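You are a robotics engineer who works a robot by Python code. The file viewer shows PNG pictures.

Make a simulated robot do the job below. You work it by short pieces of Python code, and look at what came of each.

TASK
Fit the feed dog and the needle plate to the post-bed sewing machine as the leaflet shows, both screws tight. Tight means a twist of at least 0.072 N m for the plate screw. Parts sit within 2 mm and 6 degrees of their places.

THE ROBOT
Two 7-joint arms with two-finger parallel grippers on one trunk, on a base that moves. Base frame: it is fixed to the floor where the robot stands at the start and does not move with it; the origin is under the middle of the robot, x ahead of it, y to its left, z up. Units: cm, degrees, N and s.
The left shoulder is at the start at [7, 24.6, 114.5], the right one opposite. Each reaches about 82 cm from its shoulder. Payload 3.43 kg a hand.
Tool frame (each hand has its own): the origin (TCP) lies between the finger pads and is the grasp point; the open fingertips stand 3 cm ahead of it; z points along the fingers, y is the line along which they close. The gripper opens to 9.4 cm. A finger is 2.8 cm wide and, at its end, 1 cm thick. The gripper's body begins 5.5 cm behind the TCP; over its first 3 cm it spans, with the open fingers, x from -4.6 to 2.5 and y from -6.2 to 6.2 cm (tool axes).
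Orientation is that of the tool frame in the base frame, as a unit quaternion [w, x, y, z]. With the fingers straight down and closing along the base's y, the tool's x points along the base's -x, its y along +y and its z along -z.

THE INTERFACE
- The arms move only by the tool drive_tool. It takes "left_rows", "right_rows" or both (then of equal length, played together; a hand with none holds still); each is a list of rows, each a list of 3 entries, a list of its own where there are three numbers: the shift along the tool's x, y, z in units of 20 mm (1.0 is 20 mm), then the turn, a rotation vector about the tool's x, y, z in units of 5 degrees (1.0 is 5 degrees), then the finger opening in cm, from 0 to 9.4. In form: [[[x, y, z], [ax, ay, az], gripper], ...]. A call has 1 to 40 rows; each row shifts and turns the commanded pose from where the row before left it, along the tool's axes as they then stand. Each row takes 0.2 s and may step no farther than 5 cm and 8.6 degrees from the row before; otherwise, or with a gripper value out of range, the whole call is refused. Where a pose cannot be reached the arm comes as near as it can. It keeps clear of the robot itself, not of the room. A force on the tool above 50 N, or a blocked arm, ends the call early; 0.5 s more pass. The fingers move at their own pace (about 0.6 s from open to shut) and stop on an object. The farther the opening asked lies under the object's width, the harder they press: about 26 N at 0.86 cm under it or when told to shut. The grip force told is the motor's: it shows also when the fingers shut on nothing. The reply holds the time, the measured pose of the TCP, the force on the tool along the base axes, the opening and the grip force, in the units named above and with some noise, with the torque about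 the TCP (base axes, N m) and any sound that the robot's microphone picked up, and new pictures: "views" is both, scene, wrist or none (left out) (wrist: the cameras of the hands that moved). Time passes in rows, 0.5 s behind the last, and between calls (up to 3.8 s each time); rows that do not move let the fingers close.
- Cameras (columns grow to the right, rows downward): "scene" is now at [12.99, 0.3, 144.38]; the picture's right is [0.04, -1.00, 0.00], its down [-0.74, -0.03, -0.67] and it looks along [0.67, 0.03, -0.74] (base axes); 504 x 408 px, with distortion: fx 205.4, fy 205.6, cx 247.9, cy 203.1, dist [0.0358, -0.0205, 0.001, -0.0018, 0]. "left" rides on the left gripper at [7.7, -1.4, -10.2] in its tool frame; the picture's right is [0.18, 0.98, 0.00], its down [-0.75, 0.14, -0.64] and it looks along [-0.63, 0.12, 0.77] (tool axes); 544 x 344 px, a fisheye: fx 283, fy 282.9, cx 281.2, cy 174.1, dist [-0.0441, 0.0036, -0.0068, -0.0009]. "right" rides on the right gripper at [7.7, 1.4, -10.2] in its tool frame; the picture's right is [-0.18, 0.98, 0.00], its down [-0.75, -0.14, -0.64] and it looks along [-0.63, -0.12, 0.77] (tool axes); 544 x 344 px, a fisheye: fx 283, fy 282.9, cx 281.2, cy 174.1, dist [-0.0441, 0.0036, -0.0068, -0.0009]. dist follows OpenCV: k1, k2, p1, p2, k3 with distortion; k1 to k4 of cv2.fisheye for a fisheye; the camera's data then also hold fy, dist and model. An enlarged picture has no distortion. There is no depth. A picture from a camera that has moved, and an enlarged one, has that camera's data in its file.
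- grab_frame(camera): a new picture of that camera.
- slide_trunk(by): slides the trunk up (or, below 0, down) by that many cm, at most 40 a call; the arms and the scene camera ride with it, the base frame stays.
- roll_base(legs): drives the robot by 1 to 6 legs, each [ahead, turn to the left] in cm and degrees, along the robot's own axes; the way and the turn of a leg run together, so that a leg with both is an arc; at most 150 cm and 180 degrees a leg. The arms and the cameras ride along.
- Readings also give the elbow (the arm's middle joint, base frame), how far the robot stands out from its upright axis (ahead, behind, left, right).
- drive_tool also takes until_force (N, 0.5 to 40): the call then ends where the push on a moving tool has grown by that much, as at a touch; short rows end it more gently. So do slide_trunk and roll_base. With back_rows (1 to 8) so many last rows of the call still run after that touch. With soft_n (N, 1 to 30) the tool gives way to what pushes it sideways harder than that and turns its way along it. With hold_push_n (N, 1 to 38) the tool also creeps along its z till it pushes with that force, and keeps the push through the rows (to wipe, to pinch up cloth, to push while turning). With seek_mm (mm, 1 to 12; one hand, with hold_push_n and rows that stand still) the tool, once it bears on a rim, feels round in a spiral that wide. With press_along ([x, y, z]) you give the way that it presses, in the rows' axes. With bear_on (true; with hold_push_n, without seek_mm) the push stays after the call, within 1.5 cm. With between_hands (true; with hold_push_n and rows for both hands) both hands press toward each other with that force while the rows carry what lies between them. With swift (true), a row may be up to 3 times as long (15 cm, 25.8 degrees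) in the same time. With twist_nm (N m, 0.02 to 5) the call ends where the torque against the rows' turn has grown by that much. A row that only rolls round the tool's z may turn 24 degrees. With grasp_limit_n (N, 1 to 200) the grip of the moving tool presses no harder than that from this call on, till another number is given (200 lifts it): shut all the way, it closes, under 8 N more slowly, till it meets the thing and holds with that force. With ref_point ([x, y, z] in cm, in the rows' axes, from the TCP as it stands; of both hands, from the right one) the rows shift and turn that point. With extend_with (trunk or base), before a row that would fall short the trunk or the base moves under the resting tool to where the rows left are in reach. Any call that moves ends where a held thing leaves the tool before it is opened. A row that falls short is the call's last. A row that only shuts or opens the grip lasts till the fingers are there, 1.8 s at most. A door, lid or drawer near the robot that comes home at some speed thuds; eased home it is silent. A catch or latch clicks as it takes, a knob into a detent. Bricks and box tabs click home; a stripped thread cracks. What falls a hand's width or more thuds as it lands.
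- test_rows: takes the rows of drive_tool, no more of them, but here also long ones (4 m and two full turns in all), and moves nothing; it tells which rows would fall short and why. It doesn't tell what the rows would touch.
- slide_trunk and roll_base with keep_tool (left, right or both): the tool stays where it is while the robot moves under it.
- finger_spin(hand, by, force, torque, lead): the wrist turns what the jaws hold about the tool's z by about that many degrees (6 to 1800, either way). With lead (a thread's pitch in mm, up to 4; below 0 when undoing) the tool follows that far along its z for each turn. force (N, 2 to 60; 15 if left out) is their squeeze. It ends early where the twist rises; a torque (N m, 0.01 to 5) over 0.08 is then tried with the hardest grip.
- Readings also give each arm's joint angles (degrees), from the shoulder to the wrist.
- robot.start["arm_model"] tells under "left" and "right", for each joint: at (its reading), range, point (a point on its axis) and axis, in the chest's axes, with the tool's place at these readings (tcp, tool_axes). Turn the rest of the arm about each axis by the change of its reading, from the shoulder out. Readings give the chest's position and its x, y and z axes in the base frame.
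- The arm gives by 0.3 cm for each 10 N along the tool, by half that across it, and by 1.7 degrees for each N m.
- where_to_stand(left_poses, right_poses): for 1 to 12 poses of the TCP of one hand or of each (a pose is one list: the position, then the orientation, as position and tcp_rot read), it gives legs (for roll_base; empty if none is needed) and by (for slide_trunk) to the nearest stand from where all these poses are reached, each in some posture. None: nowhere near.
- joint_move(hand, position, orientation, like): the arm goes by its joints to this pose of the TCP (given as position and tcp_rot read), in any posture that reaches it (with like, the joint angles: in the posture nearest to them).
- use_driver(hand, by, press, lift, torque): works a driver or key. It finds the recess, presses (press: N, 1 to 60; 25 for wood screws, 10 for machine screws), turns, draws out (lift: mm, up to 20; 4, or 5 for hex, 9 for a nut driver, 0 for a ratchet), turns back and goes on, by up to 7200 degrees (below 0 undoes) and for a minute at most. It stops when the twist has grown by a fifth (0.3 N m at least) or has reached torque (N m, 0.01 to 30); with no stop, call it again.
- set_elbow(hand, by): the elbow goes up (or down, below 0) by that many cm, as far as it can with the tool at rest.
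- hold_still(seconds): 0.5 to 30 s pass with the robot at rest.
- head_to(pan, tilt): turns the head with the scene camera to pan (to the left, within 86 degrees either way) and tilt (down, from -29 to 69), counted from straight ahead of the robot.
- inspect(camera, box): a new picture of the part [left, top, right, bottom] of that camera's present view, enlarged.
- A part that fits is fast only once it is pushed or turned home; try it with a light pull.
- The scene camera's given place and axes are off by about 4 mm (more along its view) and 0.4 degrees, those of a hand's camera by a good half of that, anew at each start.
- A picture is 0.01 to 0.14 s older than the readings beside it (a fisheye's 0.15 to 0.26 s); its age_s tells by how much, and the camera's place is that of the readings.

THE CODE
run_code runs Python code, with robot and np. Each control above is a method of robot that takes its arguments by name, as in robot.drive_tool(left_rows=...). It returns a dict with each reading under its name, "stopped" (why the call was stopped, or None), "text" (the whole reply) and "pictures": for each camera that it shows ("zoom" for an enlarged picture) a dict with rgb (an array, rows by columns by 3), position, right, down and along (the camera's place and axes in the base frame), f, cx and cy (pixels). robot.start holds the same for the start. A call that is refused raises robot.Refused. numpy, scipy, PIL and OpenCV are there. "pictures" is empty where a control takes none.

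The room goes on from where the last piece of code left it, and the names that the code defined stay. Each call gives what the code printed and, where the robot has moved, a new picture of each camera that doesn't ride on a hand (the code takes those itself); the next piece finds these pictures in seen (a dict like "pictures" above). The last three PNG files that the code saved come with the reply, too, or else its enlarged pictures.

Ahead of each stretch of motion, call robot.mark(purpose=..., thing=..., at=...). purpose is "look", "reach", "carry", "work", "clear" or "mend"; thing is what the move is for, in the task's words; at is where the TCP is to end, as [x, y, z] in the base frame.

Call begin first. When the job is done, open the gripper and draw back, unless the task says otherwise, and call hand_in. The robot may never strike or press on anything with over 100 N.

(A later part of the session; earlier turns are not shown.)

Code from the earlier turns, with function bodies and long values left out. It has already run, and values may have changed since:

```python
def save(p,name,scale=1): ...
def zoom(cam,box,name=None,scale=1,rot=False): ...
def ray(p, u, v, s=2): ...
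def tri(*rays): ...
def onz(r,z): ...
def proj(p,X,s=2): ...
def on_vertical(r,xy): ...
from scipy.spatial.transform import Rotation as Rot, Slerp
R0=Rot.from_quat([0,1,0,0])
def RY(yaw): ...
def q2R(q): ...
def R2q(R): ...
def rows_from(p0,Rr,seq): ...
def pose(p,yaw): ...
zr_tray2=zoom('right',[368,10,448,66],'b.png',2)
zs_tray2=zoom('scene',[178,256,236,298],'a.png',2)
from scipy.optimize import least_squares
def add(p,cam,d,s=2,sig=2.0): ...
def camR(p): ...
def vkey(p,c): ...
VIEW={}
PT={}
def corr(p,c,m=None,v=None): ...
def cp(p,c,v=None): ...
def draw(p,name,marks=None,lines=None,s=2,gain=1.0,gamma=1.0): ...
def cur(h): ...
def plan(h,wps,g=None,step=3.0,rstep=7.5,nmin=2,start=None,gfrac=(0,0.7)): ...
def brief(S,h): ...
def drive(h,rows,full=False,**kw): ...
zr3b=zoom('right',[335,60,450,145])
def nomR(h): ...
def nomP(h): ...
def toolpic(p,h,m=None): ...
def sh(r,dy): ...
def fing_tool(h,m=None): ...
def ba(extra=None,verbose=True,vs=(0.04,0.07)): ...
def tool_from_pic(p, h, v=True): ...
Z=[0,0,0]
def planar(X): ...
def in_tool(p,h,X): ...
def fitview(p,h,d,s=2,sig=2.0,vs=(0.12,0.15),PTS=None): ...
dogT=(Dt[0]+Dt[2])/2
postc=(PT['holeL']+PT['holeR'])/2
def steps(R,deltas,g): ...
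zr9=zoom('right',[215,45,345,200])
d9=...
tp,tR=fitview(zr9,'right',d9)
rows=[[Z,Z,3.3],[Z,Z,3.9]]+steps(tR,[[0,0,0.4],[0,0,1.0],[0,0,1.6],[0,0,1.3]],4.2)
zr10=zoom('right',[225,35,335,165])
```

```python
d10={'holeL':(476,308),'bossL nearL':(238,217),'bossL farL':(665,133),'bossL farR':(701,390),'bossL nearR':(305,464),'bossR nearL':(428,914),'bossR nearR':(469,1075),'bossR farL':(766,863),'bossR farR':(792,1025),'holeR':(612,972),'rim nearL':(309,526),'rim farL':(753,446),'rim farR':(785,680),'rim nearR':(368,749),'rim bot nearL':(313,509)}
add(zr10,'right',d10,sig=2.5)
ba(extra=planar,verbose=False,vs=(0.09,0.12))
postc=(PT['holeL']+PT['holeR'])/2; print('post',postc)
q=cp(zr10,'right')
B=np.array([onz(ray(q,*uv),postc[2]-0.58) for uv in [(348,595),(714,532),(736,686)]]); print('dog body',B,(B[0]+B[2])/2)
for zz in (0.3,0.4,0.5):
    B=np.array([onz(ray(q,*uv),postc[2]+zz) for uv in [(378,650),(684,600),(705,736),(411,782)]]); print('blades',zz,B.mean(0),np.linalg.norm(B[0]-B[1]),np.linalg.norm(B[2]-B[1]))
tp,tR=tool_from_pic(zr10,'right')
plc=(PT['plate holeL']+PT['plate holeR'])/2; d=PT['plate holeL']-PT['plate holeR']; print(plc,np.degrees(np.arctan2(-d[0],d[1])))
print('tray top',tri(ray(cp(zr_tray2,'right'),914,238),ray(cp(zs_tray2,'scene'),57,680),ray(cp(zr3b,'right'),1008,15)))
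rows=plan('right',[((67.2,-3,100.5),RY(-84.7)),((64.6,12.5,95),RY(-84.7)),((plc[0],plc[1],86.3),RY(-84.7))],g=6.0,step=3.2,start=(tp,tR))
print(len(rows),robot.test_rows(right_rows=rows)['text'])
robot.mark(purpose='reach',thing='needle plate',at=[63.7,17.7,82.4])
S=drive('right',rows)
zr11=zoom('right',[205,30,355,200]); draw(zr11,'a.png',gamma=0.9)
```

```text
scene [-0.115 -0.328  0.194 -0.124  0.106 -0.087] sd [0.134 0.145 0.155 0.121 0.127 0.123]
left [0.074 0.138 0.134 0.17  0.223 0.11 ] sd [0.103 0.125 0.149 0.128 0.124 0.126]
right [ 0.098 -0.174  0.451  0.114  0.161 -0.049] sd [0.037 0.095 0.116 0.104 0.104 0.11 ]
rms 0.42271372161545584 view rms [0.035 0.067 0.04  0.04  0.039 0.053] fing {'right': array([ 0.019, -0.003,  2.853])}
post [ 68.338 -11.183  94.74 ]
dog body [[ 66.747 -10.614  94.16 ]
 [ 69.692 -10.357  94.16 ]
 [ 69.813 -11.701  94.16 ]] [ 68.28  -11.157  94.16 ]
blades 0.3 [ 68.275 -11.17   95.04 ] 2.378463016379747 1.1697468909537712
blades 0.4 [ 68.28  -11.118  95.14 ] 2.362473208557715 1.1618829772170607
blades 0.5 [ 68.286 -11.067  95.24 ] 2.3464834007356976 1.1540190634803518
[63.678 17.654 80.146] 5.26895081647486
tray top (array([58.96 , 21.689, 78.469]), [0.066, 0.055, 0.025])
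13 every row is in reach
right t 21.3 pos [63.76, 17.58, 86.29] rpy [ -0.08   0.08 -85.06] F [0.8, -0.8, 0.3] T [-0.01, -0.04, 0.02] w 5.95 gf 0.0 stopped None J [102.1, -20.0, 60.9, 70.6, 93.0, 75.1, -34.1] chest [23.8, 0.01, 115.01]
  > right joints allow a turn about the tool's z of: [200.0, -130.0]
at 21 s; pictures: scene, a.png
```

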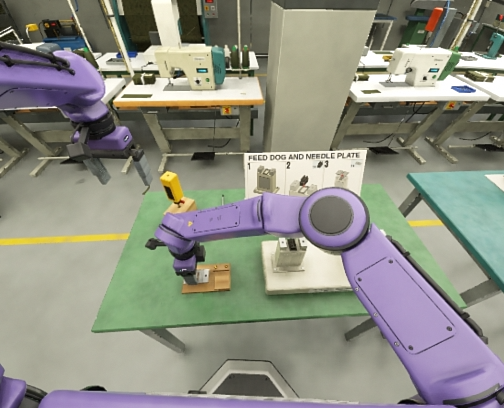

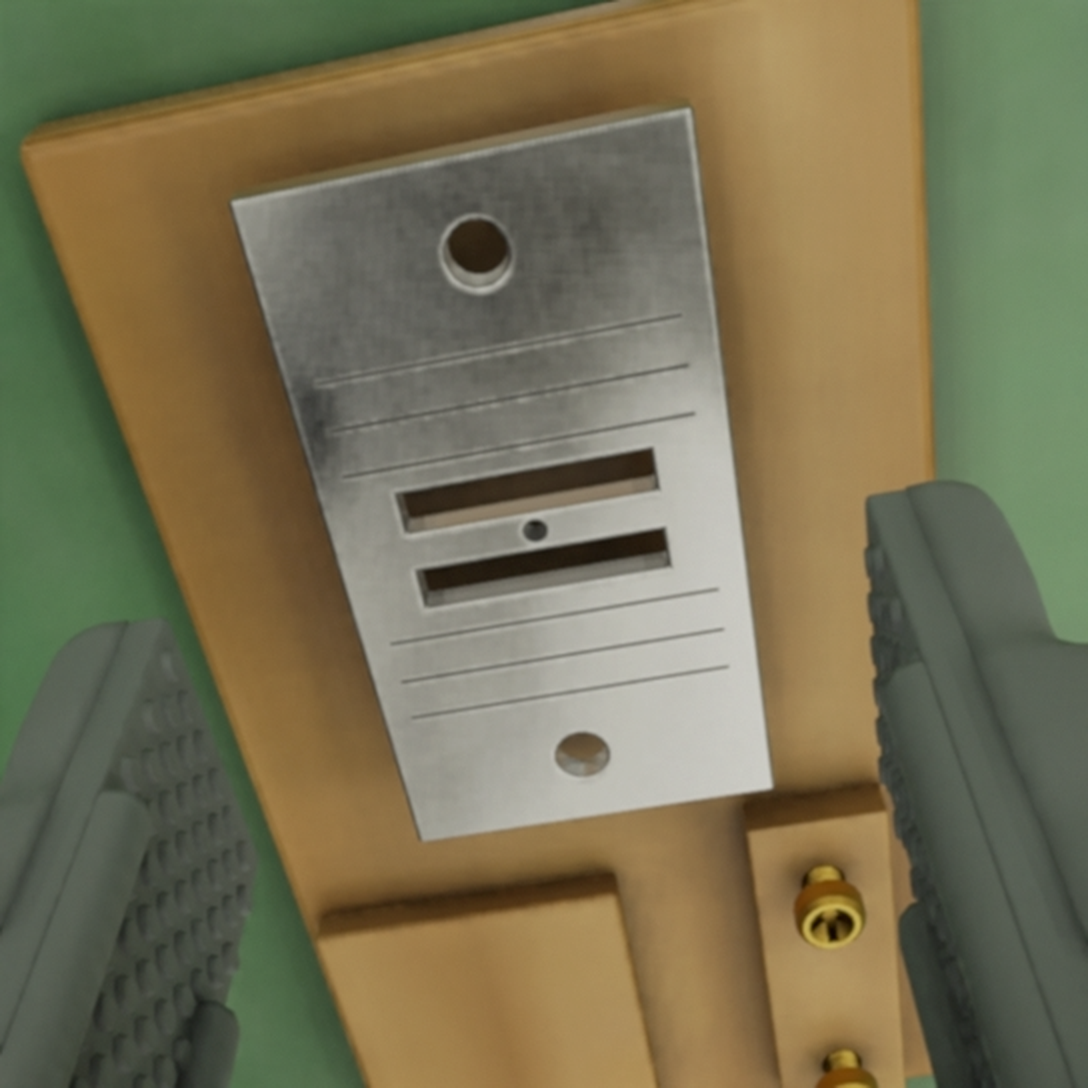

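```python
d11={'plate holeL':(477,254),'plate holeR':(582,754),'plate nearL':(229,203),'plate farL':(693,107),'plate farR':(774,790),'plate nearR':(420,841),'plate needle':(535,530),
'slotL nearL':(394,493),'slotL farL':(655,446),'slotL farR':(660,490),'slotL nearR':(405,534),'slotR nearL':(416,569),'slotR farL':(667,527),'slotR farR':(672,567),'slotR nearR':(424,608),'screwL':(831,924)}
add(zr11,'right',d11,sig=2.5)
ba(extra=planar,verbose=False,vs=(0.09,0.12))
tp,tR=tool_from_pic(zr11,'right'); plc=(PT['plate holeL']+PT['plate holeR'])/2; d=PT['plate holeL']-PT['plate holeR']; yawp=np.degrees(np.arctan2(-d[0],d[1]))
print(tp,(tR*R0.inv()).as_euler('xyz',degrees=True),plc,yawp)
for n in sorted(PT):
    if n.startswith(('plate','slot','screw')): print(n,PT[n],RY(yawp-90).inv().apply(PT[n]-plc))
rows=plan('right',[((plc[0],plc[1],plc[2]+2.25),RY(yawp-90))],g=5.3,step=1.4,start=(tp,tR))
S=drive('right',rows)
zr12=zoom('right',[205,30,355,200]); draw(cp(zr12,'right'),'a.png',gamma=0.9,marks=[PT[k] for k in d11])
```

```text
scene [-0.124 -0.311  0.186 -0.103  0.117 -0.076] sd [0.132 0.145 0.153 0.12  0.125 0.119]
left [0.079 0.145 0.138 0.151 0.214 0.119] sd [0.099 0.123 0.147 0.127 0.122 0.123]
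right [ 0.097 -0.178  0.45   0.074  0.163 -0.039] sd [0.037 0.095 0.115 0.101 0.1   0.104]
rms 0.4265140876142414 view rms [0.035 0.065 0.04  0.04  0.04  0.052] fing {'right': array([ 0.014, -0.003,  2.849])}
[63.759 17.634 86.306] [ -0.142  -0.114 -85.008] [63.701 17.656 80.137] 5.253431999872558
plate farL [65.526 21.639 80.137] [3.799 2.183 0.   ]
plate farR [66.211 14.057 80.138] [-3.814  2.17  -0.001]
plate holeL [63.435 20.553 80.137] [ 2.909  0.    -0.   ]
plate holeR [63.967 14.76  80.137] [-2.909 -0.     0.   ]
plate nearL [61.189 21.236 80.139] [ 3.795 -2.173 -0.002]
plate nearR [61.877 13.674 80.135] [-3.798 -2.181  0.002]
plate needle [63.701 17.654 80.135] [-0.003  0.     0.002]
screwL [66.934 12.007 80.348] [-5.922  2.702 -0.212]
screwR [67.244  8.615 80.349] [-9.328  2.701 -0.212]
slotL farL [65.017 18.461 80.133] [0.681 1.384 0.004]
slotL farR [65.053 17.996 80.136] [0.214 1.378 0.001]
slotL nearL [62.272 18.22  80.136] [ 0.692 -1.371  0.001]
slotL nearR [62.316 17.748 80.136] [ 0.218 -1.371  0.001]
slotR farL [65.1   17.561 80.135] [-0.223  1.384  0.002]
slotR farR [65.139 17.092 80.136] [-0.694  1.381  0.001]
slotR nearL [62.362 17.33  80.135] [-0.203 -1.363  0.001]
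slotR nearR [62.4   16.85  80.137] [-0.684 -1.369  0.   ]
right t 23.0 pos [63.91, 17.63, 82.53] rpy [  0.15  -0.17 -84.65] F [0.3, 0.9, -0.4] T [-0.03, 0.01, 0.0] w 5.27 gf 0.0 stopped None J [95.3, -20.2, 61.3, 67.9, 86.1, 75.6, -33.8] chest [23.95, 0.05, 114.19]
  > right joints allow a turn about the tool's z of: [210.0, -130.0]
at 23 s; pictures: scene, a.png
```

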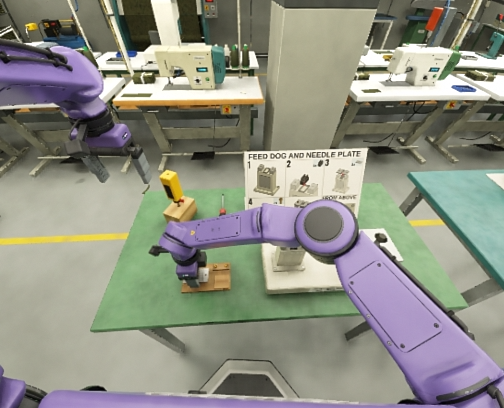

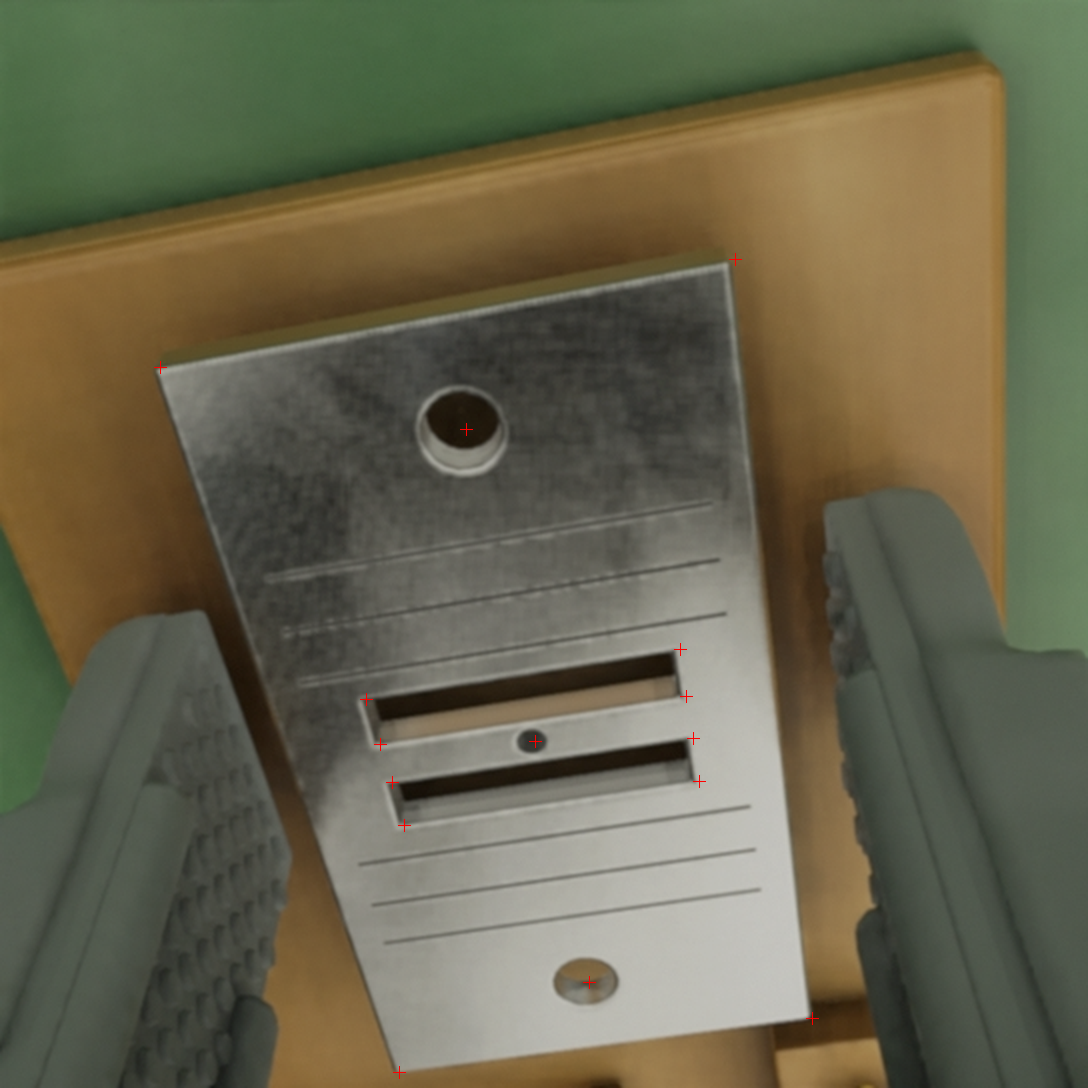

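```python
d12={'plate holeL':(462,431),'plate holeR':(586,981),'plate nearL':(156,370),'plate farL':(731,261),'plate farR':(810,1018),'plate nearR':(396,1073),'plate needle':(532,742),
'slotL nearL':(358,700),'slotL farL':(677,649),'slotL farR':(683,698),'slotL nearR':(372,746),'slotR nearL':(384,783),'slotR farL':(689,738),'slotR farR':(695,783),'slotR nearR':(396,827)}
tp,tR=fitview(zr12,'right',d12); add(zr12,'right',d12,sig=2.5); print(tp,(tR*R0.inv()).as_euler('xyz',degrees=True),'plate in tool',tR.inv().apply(plc-tp))
S=drive('right',[[Z,Z,4.5],[Z,Z,3.6],[Z,Z,3.6]])
zr13=zoom('right',[205,30,355,200]); draw(zr13,'a.png',gamma=0.9)
```

```text
view [ 0.03  -0.029  0.012 -0.078  0.053  0.02 ] res px [-1.  -0.9 -1.1  1.8 -2.  -1.7 -1.4 -1.  -1.7  0.9 -1.3  0.1 -0.9  0.3  3.5  0.3 -1.4  1.7 -1.2 -0.5  3.  -0.6  3.4  0.8 -0.3  1.1 -0.2 -0.7  3.3
 -0.8]
[63.761 17.77  82.382] [  0.217  -0.19  -84.538] plate in tool [-0.1   -0.079  2.245]
right t 24.2 pos [63.86, 17.64, 82.51] rpy [  0.07  -0.25 -84.65] F [-0.1, 0.4, -0.6] T [-0.02, 0.0, -0.01] w 4.41 gf 21.2 stopped None J [95.3, -20.2, 61.3, 68.0, 86.1, 75.6, -33.7] chest [23.96, 0.05, 114.19]
  > right joints allow a turn about the tool's z of: [210.0, -130.0]
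at 24 s; pictures: scene, a.png
```

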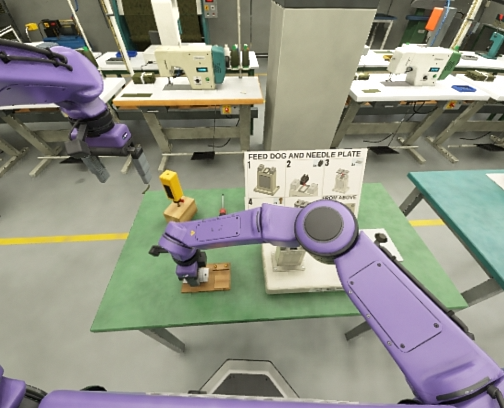

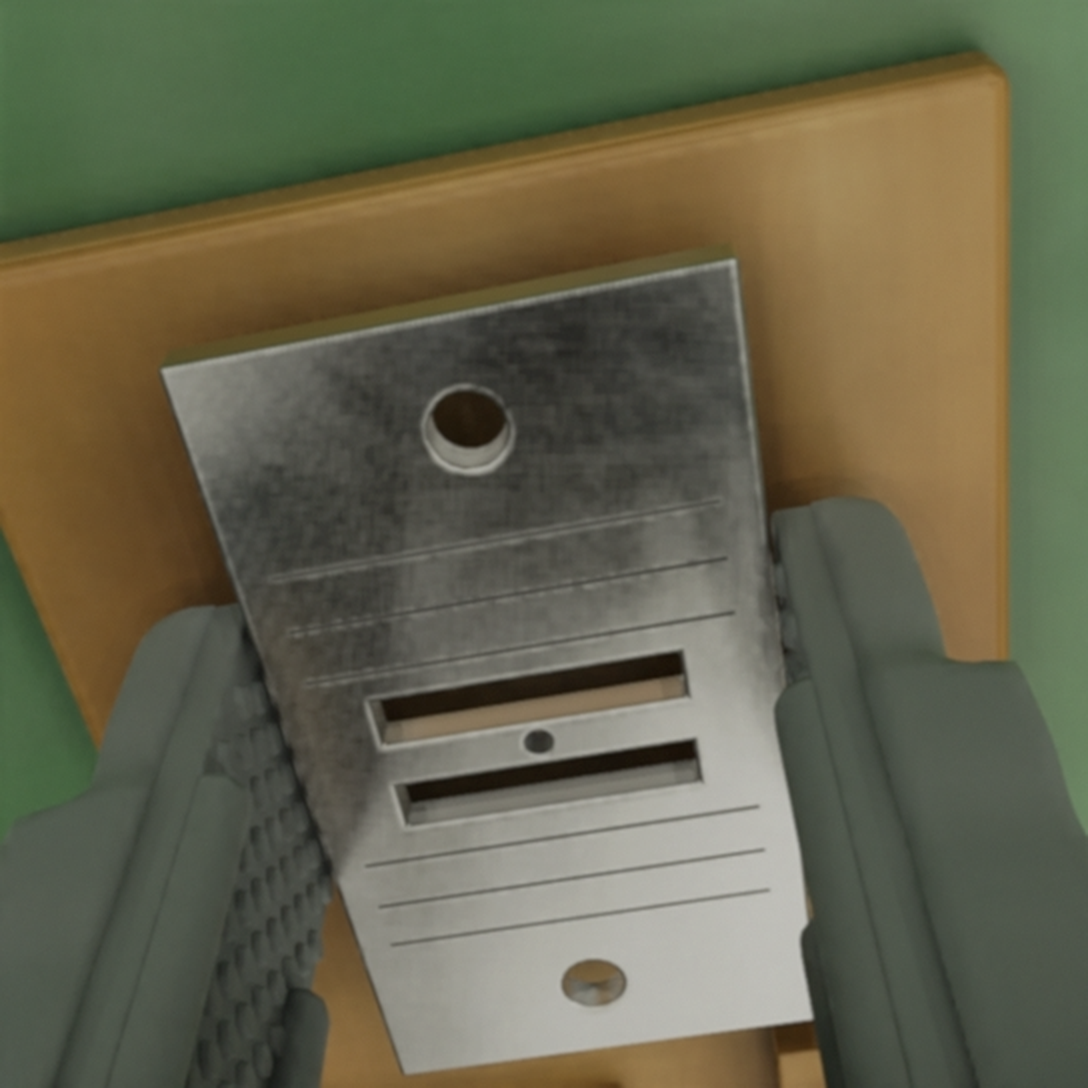

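```python
postc=(PT['holeL']+PT['holeR'])/2; d=PT['holeL']-PT['holeR']; yawpost=np.degrees(np.arctan2(-d[0],d[1])); print(postc,yawpost)
rows=plan('right',[((63.8,17.6,86),RY(-84.7)),((64.6,12.5,96),RY(-84.7)),((66.8,0,101.2),RY(-84.7)),((postc[0],postc[1]+0.1,100.3),RY(yawpost-90))],step=3.0,start=(tp,tR))
print(len(rows),robot.test_rows(right_rows=rows)['text'])
robot.mark(purpose='carry',thing='needle plate',at=[68.3,-11.1,97.3])
S=drive('right',rows)
zr14=zoom('right',[205,30,355,200]); draw(zr14,'a.png',gamma=1.2)
zs14=zoom('scene',[272,222,316,262],'b.png',2)
```

```text
[ 68.347 -11.19   94.737] 5.215261873537265
15 every row is in reach
right t 27.8 pos [68.24, -11.25, 100.29] rpy [  0.26   0.39 -84.48] F [0.3, 0.8, -1.4] T [0.0, -0.02, 0.01] w 4.41 gf 21.3 stopped None J [123.5, 37.1, 62.0, 112.2, 86.4, 88.9, -56.0] chest [23.96, 0.04, 114.19]
  > right joints allow a turn about the tool's z of: [230.0, -110.0]
at 28 s; pictures: scene, a.png, b.png
```

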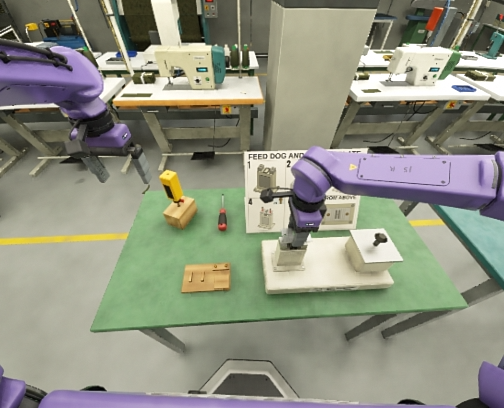

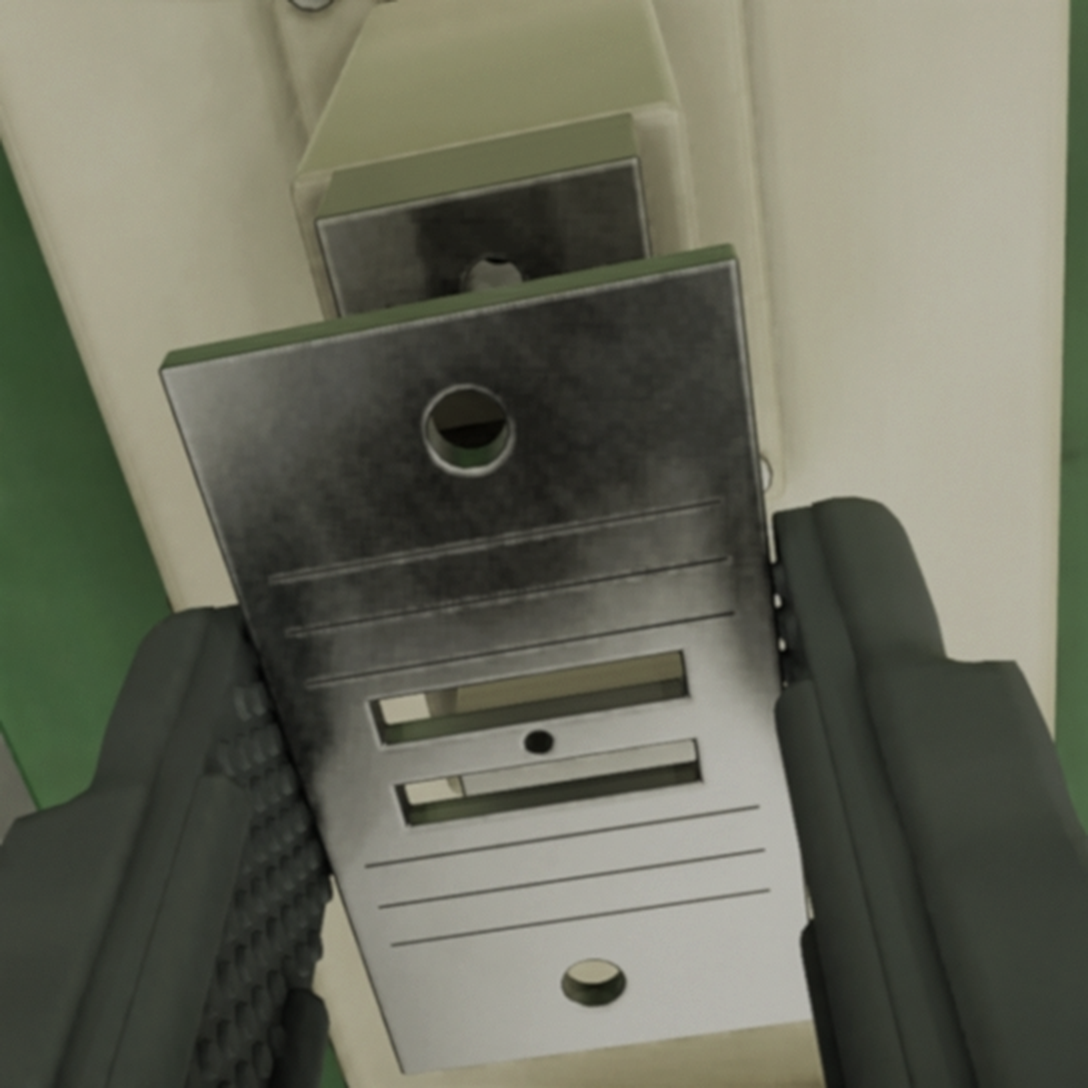

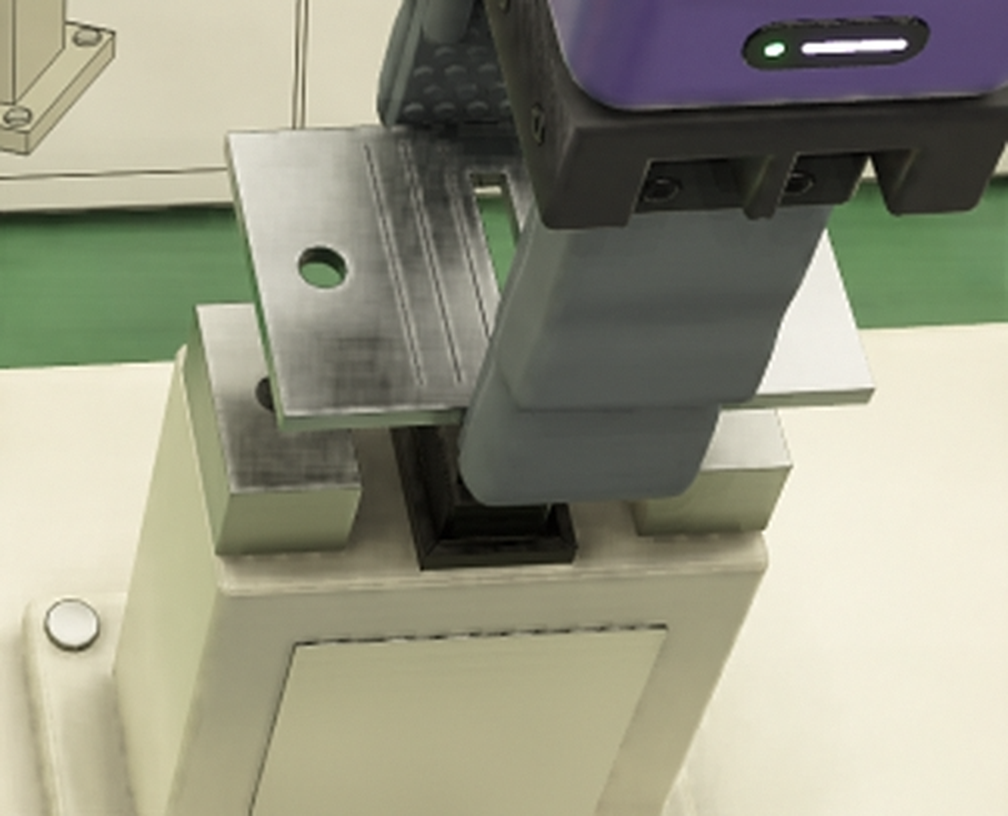

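```python
# plate model in its own frame (x along length toward +y/left, y toward far, z up, top face z=0)
PM={'plate farL':(3.80,2.177),'plate farR':(-3.80,2.177),'plate nearL':(3.80,-2.177),'plate nearR':(-3.80,-2.177),'plate holeL':(2.905,0),'plate holeR':(-2.905,0),'plate needle':(0,0),
'slotL farL':(.688,1.378),'slotL farR':(.214,1.378),'slotL nearL':(.688,-1.378),'slotL nearR':(.214,-1.378),'slotR farL':(-.214,1.378),'slotR farR':(-.688,1.378),'slotR nearL':(-.214,-1.378),'slotR nearR':(-.688,-1.378)}
PM={k:np.array([v[1],v[0],0.]) for k,v in PM.items()}   # -> x far, y left
def fitplate(views,x0,prior_tilt=0.5):
    def f(x):
        Rp=Rot.from_euler('xyz',x[3:6],degrees=True); r=[]
        for i,(p,c,d,sig) in enumerate(views):
            v=x[6+6*i:12+6*i]; q=cp(p,c,v=v)
            for k,uv in d.items():
                X=x[:3]+Rp.apply(PM[k]) if k in PM else PT[k]
                r.append((proj(q,X)-uv)/sig)
            r.append(v/np.array([.1]*3+[.13]*3))
        r.append(x[3:5]/prior_tilt)
        return np.concatenate(r)
    sol=least_squares(f,np.concatenate([x0,np.zeros(6*len(views))])); x=sol.x
    sd=np.sqrt(np.diag(np.linalg.inv(sol.jac.T@sol.jac)))
    for i,(p,c,d,sig) in enumerate(views): VIEW[vkey(p,c)]=x[6+6*i:12+6*i]
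    print('plate',x[:6],'sd',sd[:6],'views',x[6:],'maxres',np.abs(sol.fun).max())
    return x[:6]
dpl={'plate holeL':(469,429),'plate holeR':(594,982),'plate nearL':(160,370),'plate farL':(738,259),'plate nearR':(403,1074),'plate needle':(539,742),
'slotL nearL':(365,699),'slotL farL':(685,648),'slotL farR':(691,697),'slotL nearR':(379,746),'slotR nearL':(391,784),'slotR farL':(698,738),'slotR farR':(704,783),'slotR nearR':(404,827)}
d14=dict(dpl); d14.update({'bossL nearL':(315,220),'bossL farL':(639,155)})
ds14={'plate holeL':(323,267),'plate farL':(228,131),'plate nearL':(283,418),'plate nearR':(875,388),'bossL farL':(196,306),'bossL nearL':(230,490),'bossL nearR':(362,486),'bossR nearR':(793,464),'bolt farL':(72,622),'rim nearL':(420,557),'rim nearR':(578,549)}
xp=fitplate([(zr14,'right',d14,2.0),(zs14,'scene',ds14,2.0)],np.array([68.3,-11.2,98,0,0,5.2]))
tp,tR=tool_from_pic(zr14,'right'); print(tp,(tR*R0.inv()).as_euler('xyz',degrees=True),'plate in tool',tR.inv().apply(xp[:3]-tp),'post',postc,yawpost)
```

```text
plate [ 68.231 -11.27   97.968   0.389  -0.071   5.425] sd [0.015 0.014 0.034 0.238 0.318 0.148] views [-0.07  -0.004 -0.039  0.135 -0.013 -0.068 -0.105  0.035  0.088 -0.029  0.048 -0.098] maxres 3.046611805328041
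[ 68.226 -11.169 100.217] [  0.173   0.418 -84.595] plate in tool [-0.118 -0.011  2.248] post [ 68.347 -11.19   94.737] 5.215261873537265
at 28 s; pictures: none, as the robot has not moved
```

```python
def plate_target(xp,tp,tR,pos,yaw):
    Rp=Rot.from_euler('xyz',xp[3:6],degrees=True); dR=Rot.from_euler('z',yaw,degrees=True)*Rp.inv()
    return np.array(pos)+dR.apply(tp-xp[:3]),dR*tR
t1,R1=plate_target(xp,tp,tR,[68.345,-11.185,95.68],5.22)
rows=plan('right',[(t1,R1)],step=0.9,start=(tp,tR)); print(len(rows),t1)
S=drive('right',rows)
zr15=zoom('right',[205,30,355,200]); draw(zr15,'a.png',gamma=0.9)
zs15=zoom('scene',[272,222,316,262],'b.png',2)
```

```text
5 [ 68.342 -11.068  97.928]
right t 29.1 pos [68.48, -11.18, 97.96] rpy [  0.16  -0.01 -85.06] F [-0.4, -0.3, -1.2] T [0.0, 0.01, -0.01] w 4.41 gf 20.5 stopped None J [121.1, 36.0, 60.9, 111.9, 84.8, 86.4, -53.6] chest [23.96, 0.04, 114.19]
  > right joints allow a turn about the tool's z of: [230.0, -110.0]
at 29 s; pictures: scene, a.png, b.png
```

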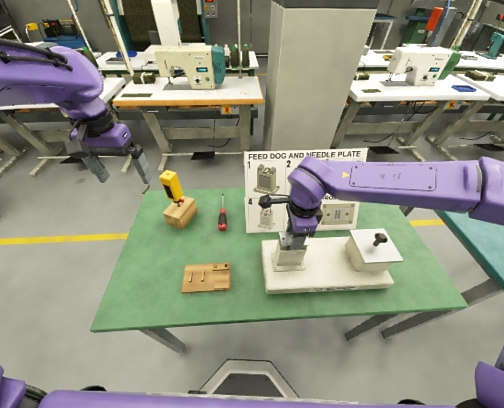

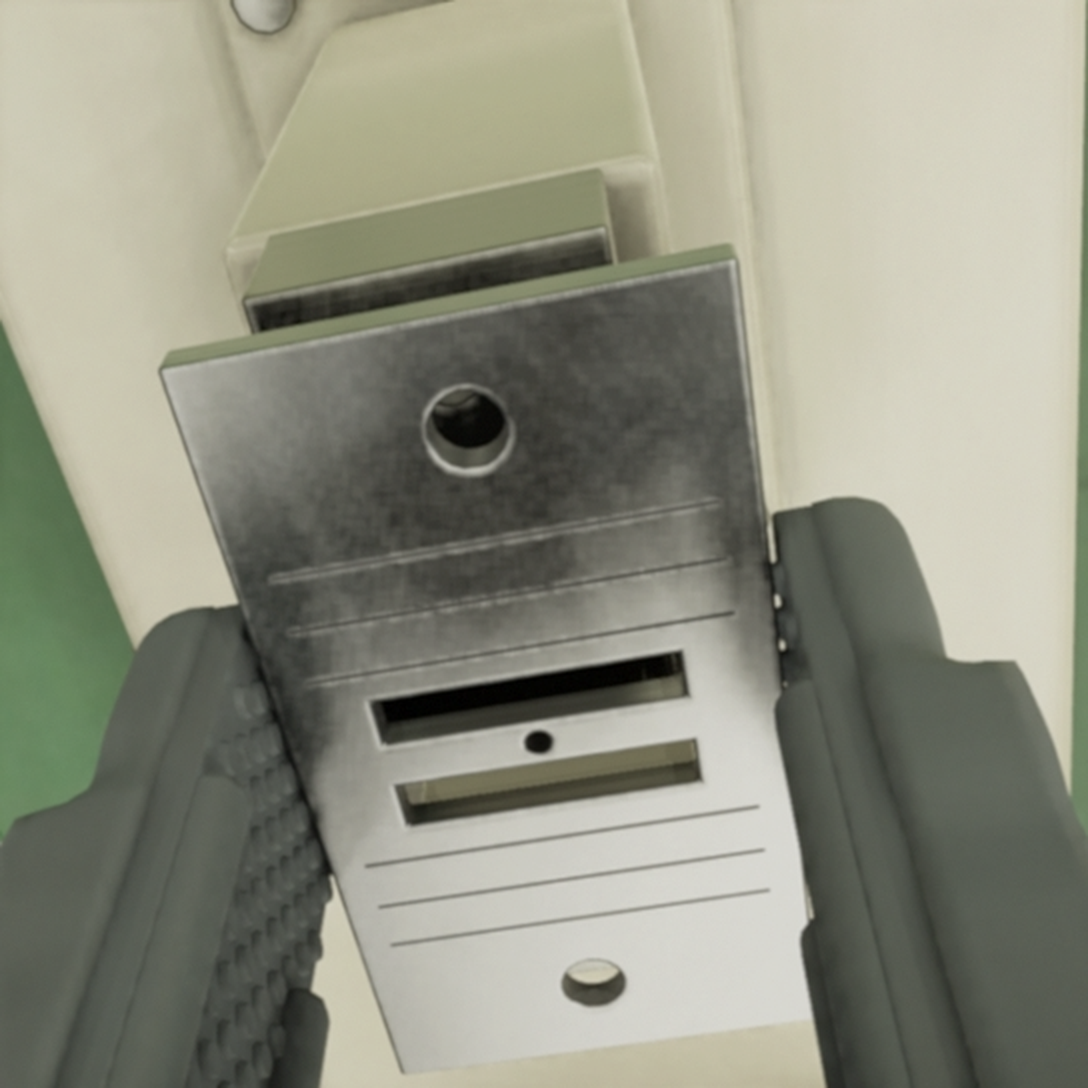

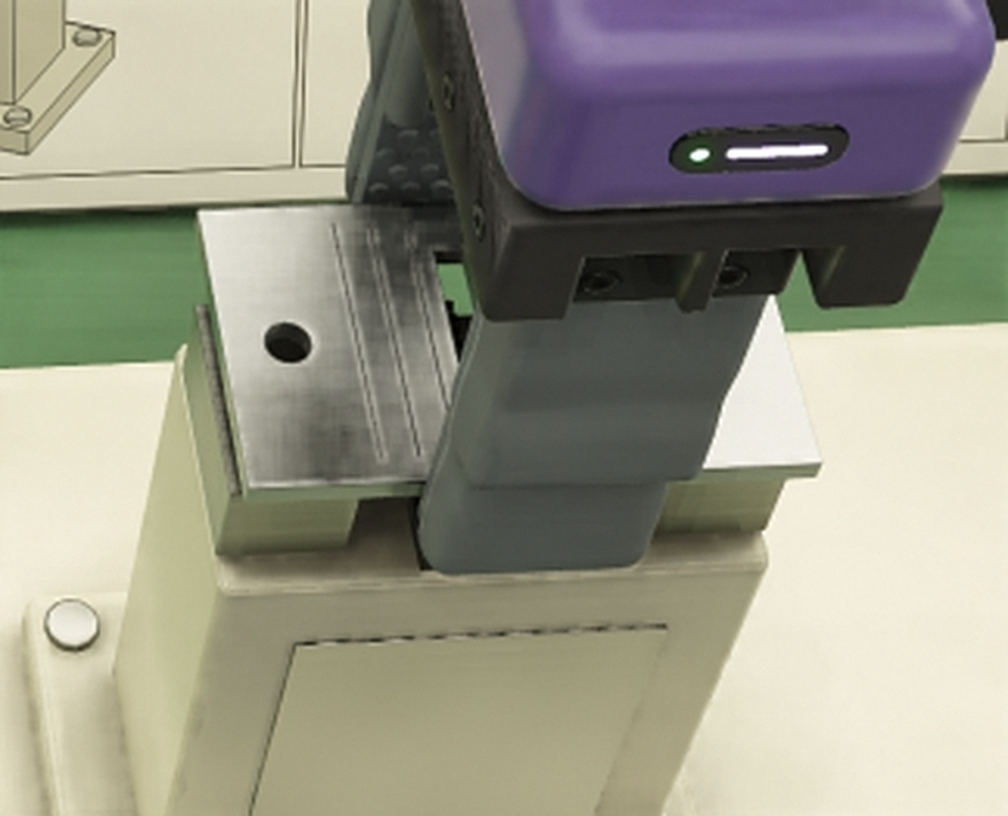

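```python
d15=dict(dpl); d15.update({'bossL nearL':(243,300),'bossL farL':(608,226)})
ds15={'plate holeL':(288,342),'plate farL':(198,211),'plate nearL':(247,488),'plate nearR':(822,462),'bossL farL':(196,306),'bolt farL':(72,622)}
ds15.update({k:ds14[k] for k in ('bossL nearL','bossL nearR','bossR nearR','rim nearL','rim nearR')})  # head did not move
print(zs14['position'],zs15['position'],zs14['cx'],zs15['cx'])
xp=fitplate([(zr15,'right',d15,2.0),(zs15,'scene',ds15,2.0)],np.array([68.3,-11.2,95.7,0,0,5.2]))
tp,tR=tool_from_pic(zr15,'right'); print(tp,(tR*R0.inv()).as_euler('xyz',degrees=True),'plate in tool',tR.inv().apply(xp[:3]-tp),'post',postc,yawpost)
```

```text
[ 36.84   0.29 144.21] [ 36.84   0.29 144.21] -220.3 -220.3
plate [ 68.517 -11.244  95.742   0.118  -0.066   4.905] sd [0.013 0.013 0.03  0.239 0.318 0.149] views [ 0.033 -0.047 -0.02  -0.028  0.013  0.006  0.009 -0.003  0.039 -0.018 -0.003  0.06 ] maxres 1.782546965558879
[ 68.507 -11.163  97.926] [  0.175  -0.259 -85.081] plate in tool [-0.072 -0.003  2.185] post [ 68.347 -11.19   94.737] 5.215261873537265
at 29 s; pictures: none, as the robot has not moved
```

```python
t1,R1=plate_target(xp,tp,tR,[68.37,-11.19,95.48],5.15)
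rows=plan('right',[(t1,tR*Rot.from_euler('z',-0.22,degrees=True))],step=0.9,start=(tp,tR)); print(rows)
S=drive('right',rows)
zr16=zoom('right',[205,30,355,200]); draw(zr16,'a.png',gamma=0.8)
zs16=zoom('scene',[272,222,316,262],'b.png',2)
```

```text
[[[0.018047127363886258, -0.03511874521755189, 0.0652824466162047], [2.4848087265051827e-18, 6.212021816262956e-18, -0.021999999999997945], 3.6], [[0.01811451721344136, -0.03508403252005229, 0.06528244661620469], [-2.484808726505183e-18, -4.969617453010366e-18, -0.02199999999999922], 3.6]]
right t 29.9 pos [68.4, -11.12, 97.75] rpy [  0.24  -0.09 -84.65] F [0.5, 0.1, -0.3] T [0.0, 0.03, 0.02] w 4.41 gf 21.0 stopped None J [120.8, 36.0, 60.7, 112.2, 84.7, 86.1, -53.7] chest [23.96, 0.04, 114.19]
  > right joints allow a turn about the tool's z of: [230.0, -110.0]
at 30 s; pictures: scene, a.png, b.png
```

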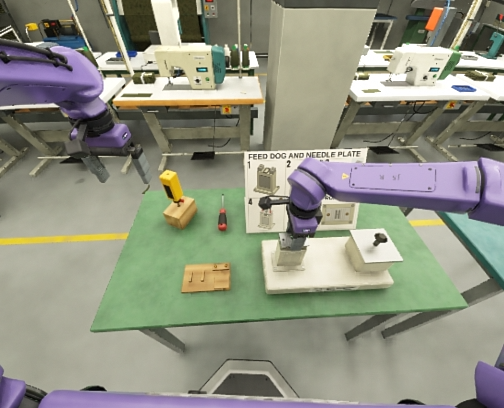

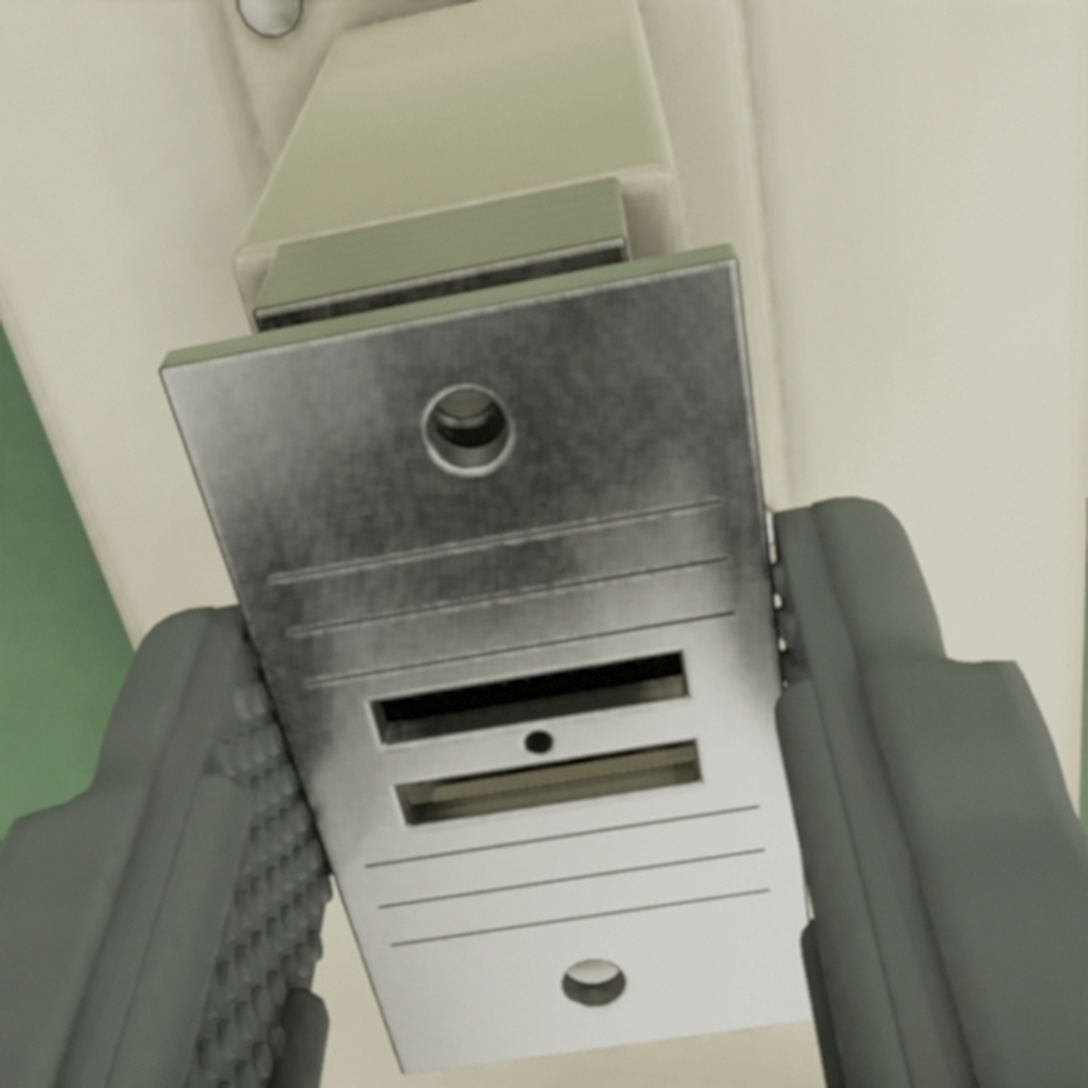

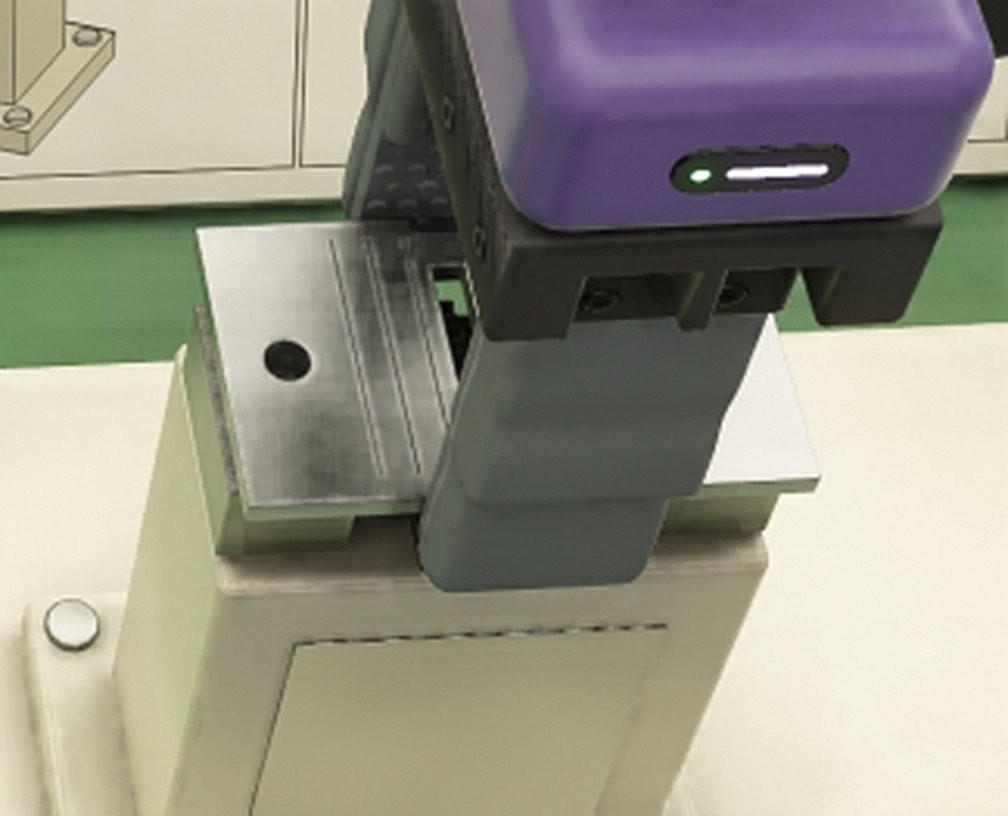

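```python
d16=dict(dpl); d16.update({'bossL nearL':(254,312),'bossL farL':(626,237)})
ds16={'plate holeL':(287,360),'plate farL':(196,229),'plate nearL':(247,507),'plate nearR':(820,477),'bossL farL':(196,306),'bolt farL':(72,622)}
ds16.update({k:ds14[k] for k in ('bossL nearL','bossL nearR','bossR nearR','rim nearL','rim nearR')})
xp=fitplate([(zr16,'right',d16,2.0),(zs16,'scene',ds16,2.0)],np.array([68.3,-11.2,95.5,0,0,5.2]))
tp,tR=tool_from_pic(zr16,'right'); print(tp,'post',postc,yawpost)
e=postc-xp[:3]; print(e)
if np.linalg.norm(e[:2])<0.12:
    rows=steps(tR,[[0.6*e[0],0.6*e[1],-0.06]]+[[0,0,-0.1]]*8,3.6)
    S=drive('right',rows,until_force=4)
    zr17=zoom('right',[205,30,355,200]); draw(zr17,'a.png',gamma=0.8)
    zs17=zoom('scene',[272,222,316,262],'b.png',2)
```

```text
plate [ 68.42  -11.237  95.469   0.134  -0.059   5.324] sd [0.013 0.013 0.03  0.239 0.319 0.148] views [ 0.1    0.018 -0.    -0.051  0.027  0.049 -0.001 -0.001  0.051 -0.015 -0.001  0.042] maxres 1.9560208468487303
[ 68.41  -11.152  97.662] post [ 68.347 -11.19   94.737] 5.215261873537265
[-0.073  0.047 -0.732]
right t 32.1 pos [68.18, -11.19, 97.37] rpy [  0.15  -0.17 -84.57] F [0.3, -0.3, 0.1] T [-0.06, 0.0, 0.0] w 4.41 gf 20.2 stopped stopped in row 8 (right hand): the force on the tool changed by as much as was asked; the commanded pose now lies on the row's line, as far along as the tool got J [120.5, 36.0, 60.6, 112.3, 84.4, 85.6, -53.3] chest [23.94, 0.04, 114.18]
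  > right joints allow a turn about the tool's z of: [230.0, -110.0]
  > stopped in row 8 (right hand): the force on the tool changed by as much as was asked; the commanded pose now lies on the row's line, as far along as the tool got
at 32 s; pictures: scene, a.png, b.png
```

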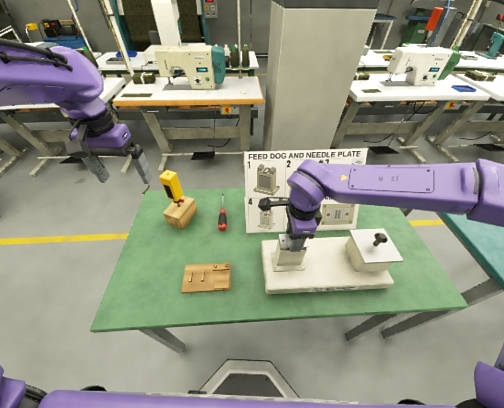

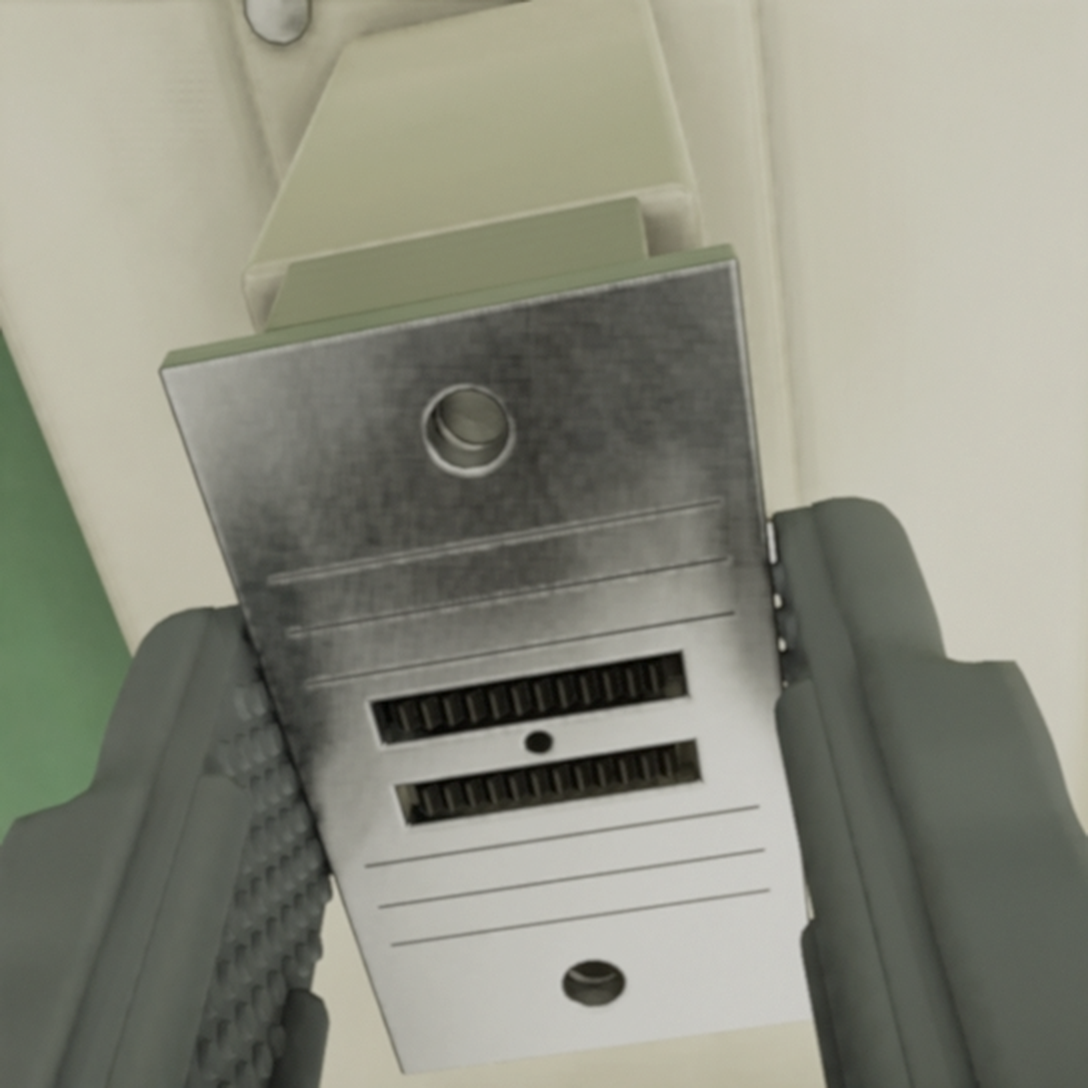

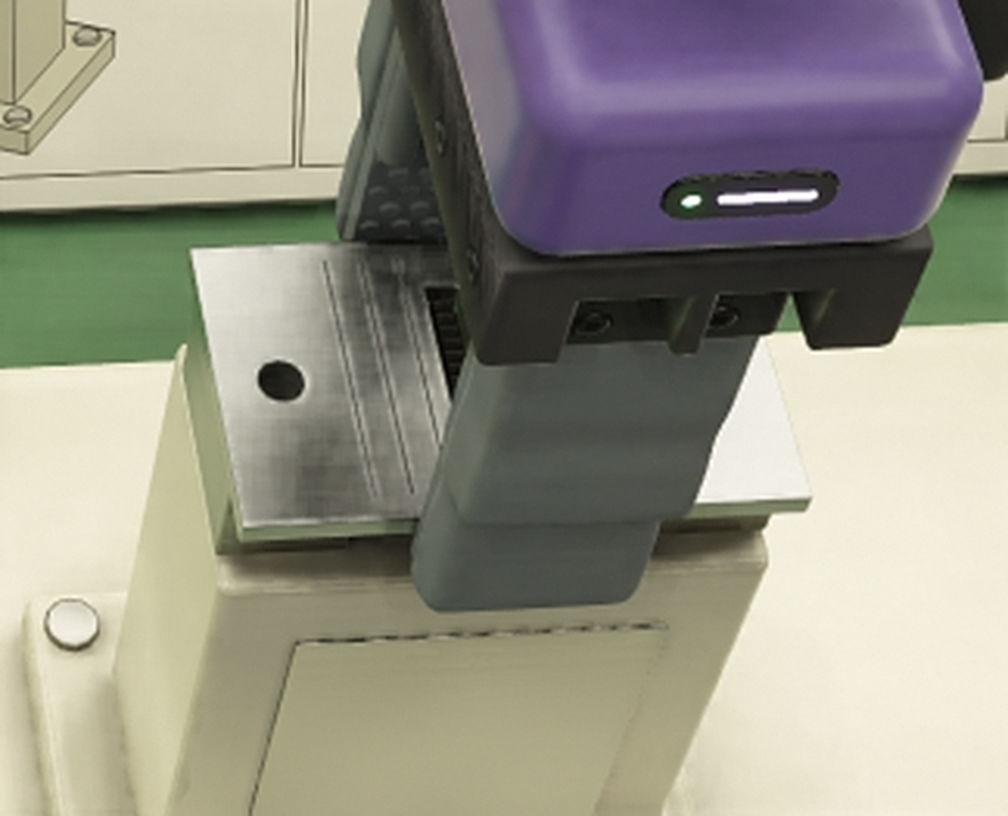

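```python
za=zoom('right',[250,80,285,112]); draw(za,'a.png',gamma=0.7)
zb=zoom('right',[275,158,305,188]); draw(zb,'b.png',gamma=0.6)
d17=dict(dpl); d17.update({'bossL farL':(647,258)})
ds17={'plate holeL':(281,380),'plate farL':(190,249),'plate nearL':(241,528),'plate nearR':(811,497),'bolt farL':(72,622),'bossL farL':(196,306)}
ds17.update({k:ds14[k] for k in ('bossL nearL','bossL nearR','bossR nearR','rim nearL','rim nearR')})
xp=fitplate([(zr17,'right',d17,2.0),(zs17,'scene',ds17,2.0)],np.array([68.3,-11.2,95.1,0,0,5.2]))
print(postc-xp[:3])
```

```text
plate [ 68.296 -11.179  95.156   0.134  -0.088   5.409] sd [0.017 0.015 0.039 0.241 0.318 0.15 ] views [ 0.015  0.042  0.01  -0.052  0.019 -0.01  -0.007 -0.006  0.044 -0.013 -0.001  0.03 ] maxres 1.9503349839156385
[ 0.051 -0.01  -0.419]
at 32 s; pictures: a.png, b.png
```

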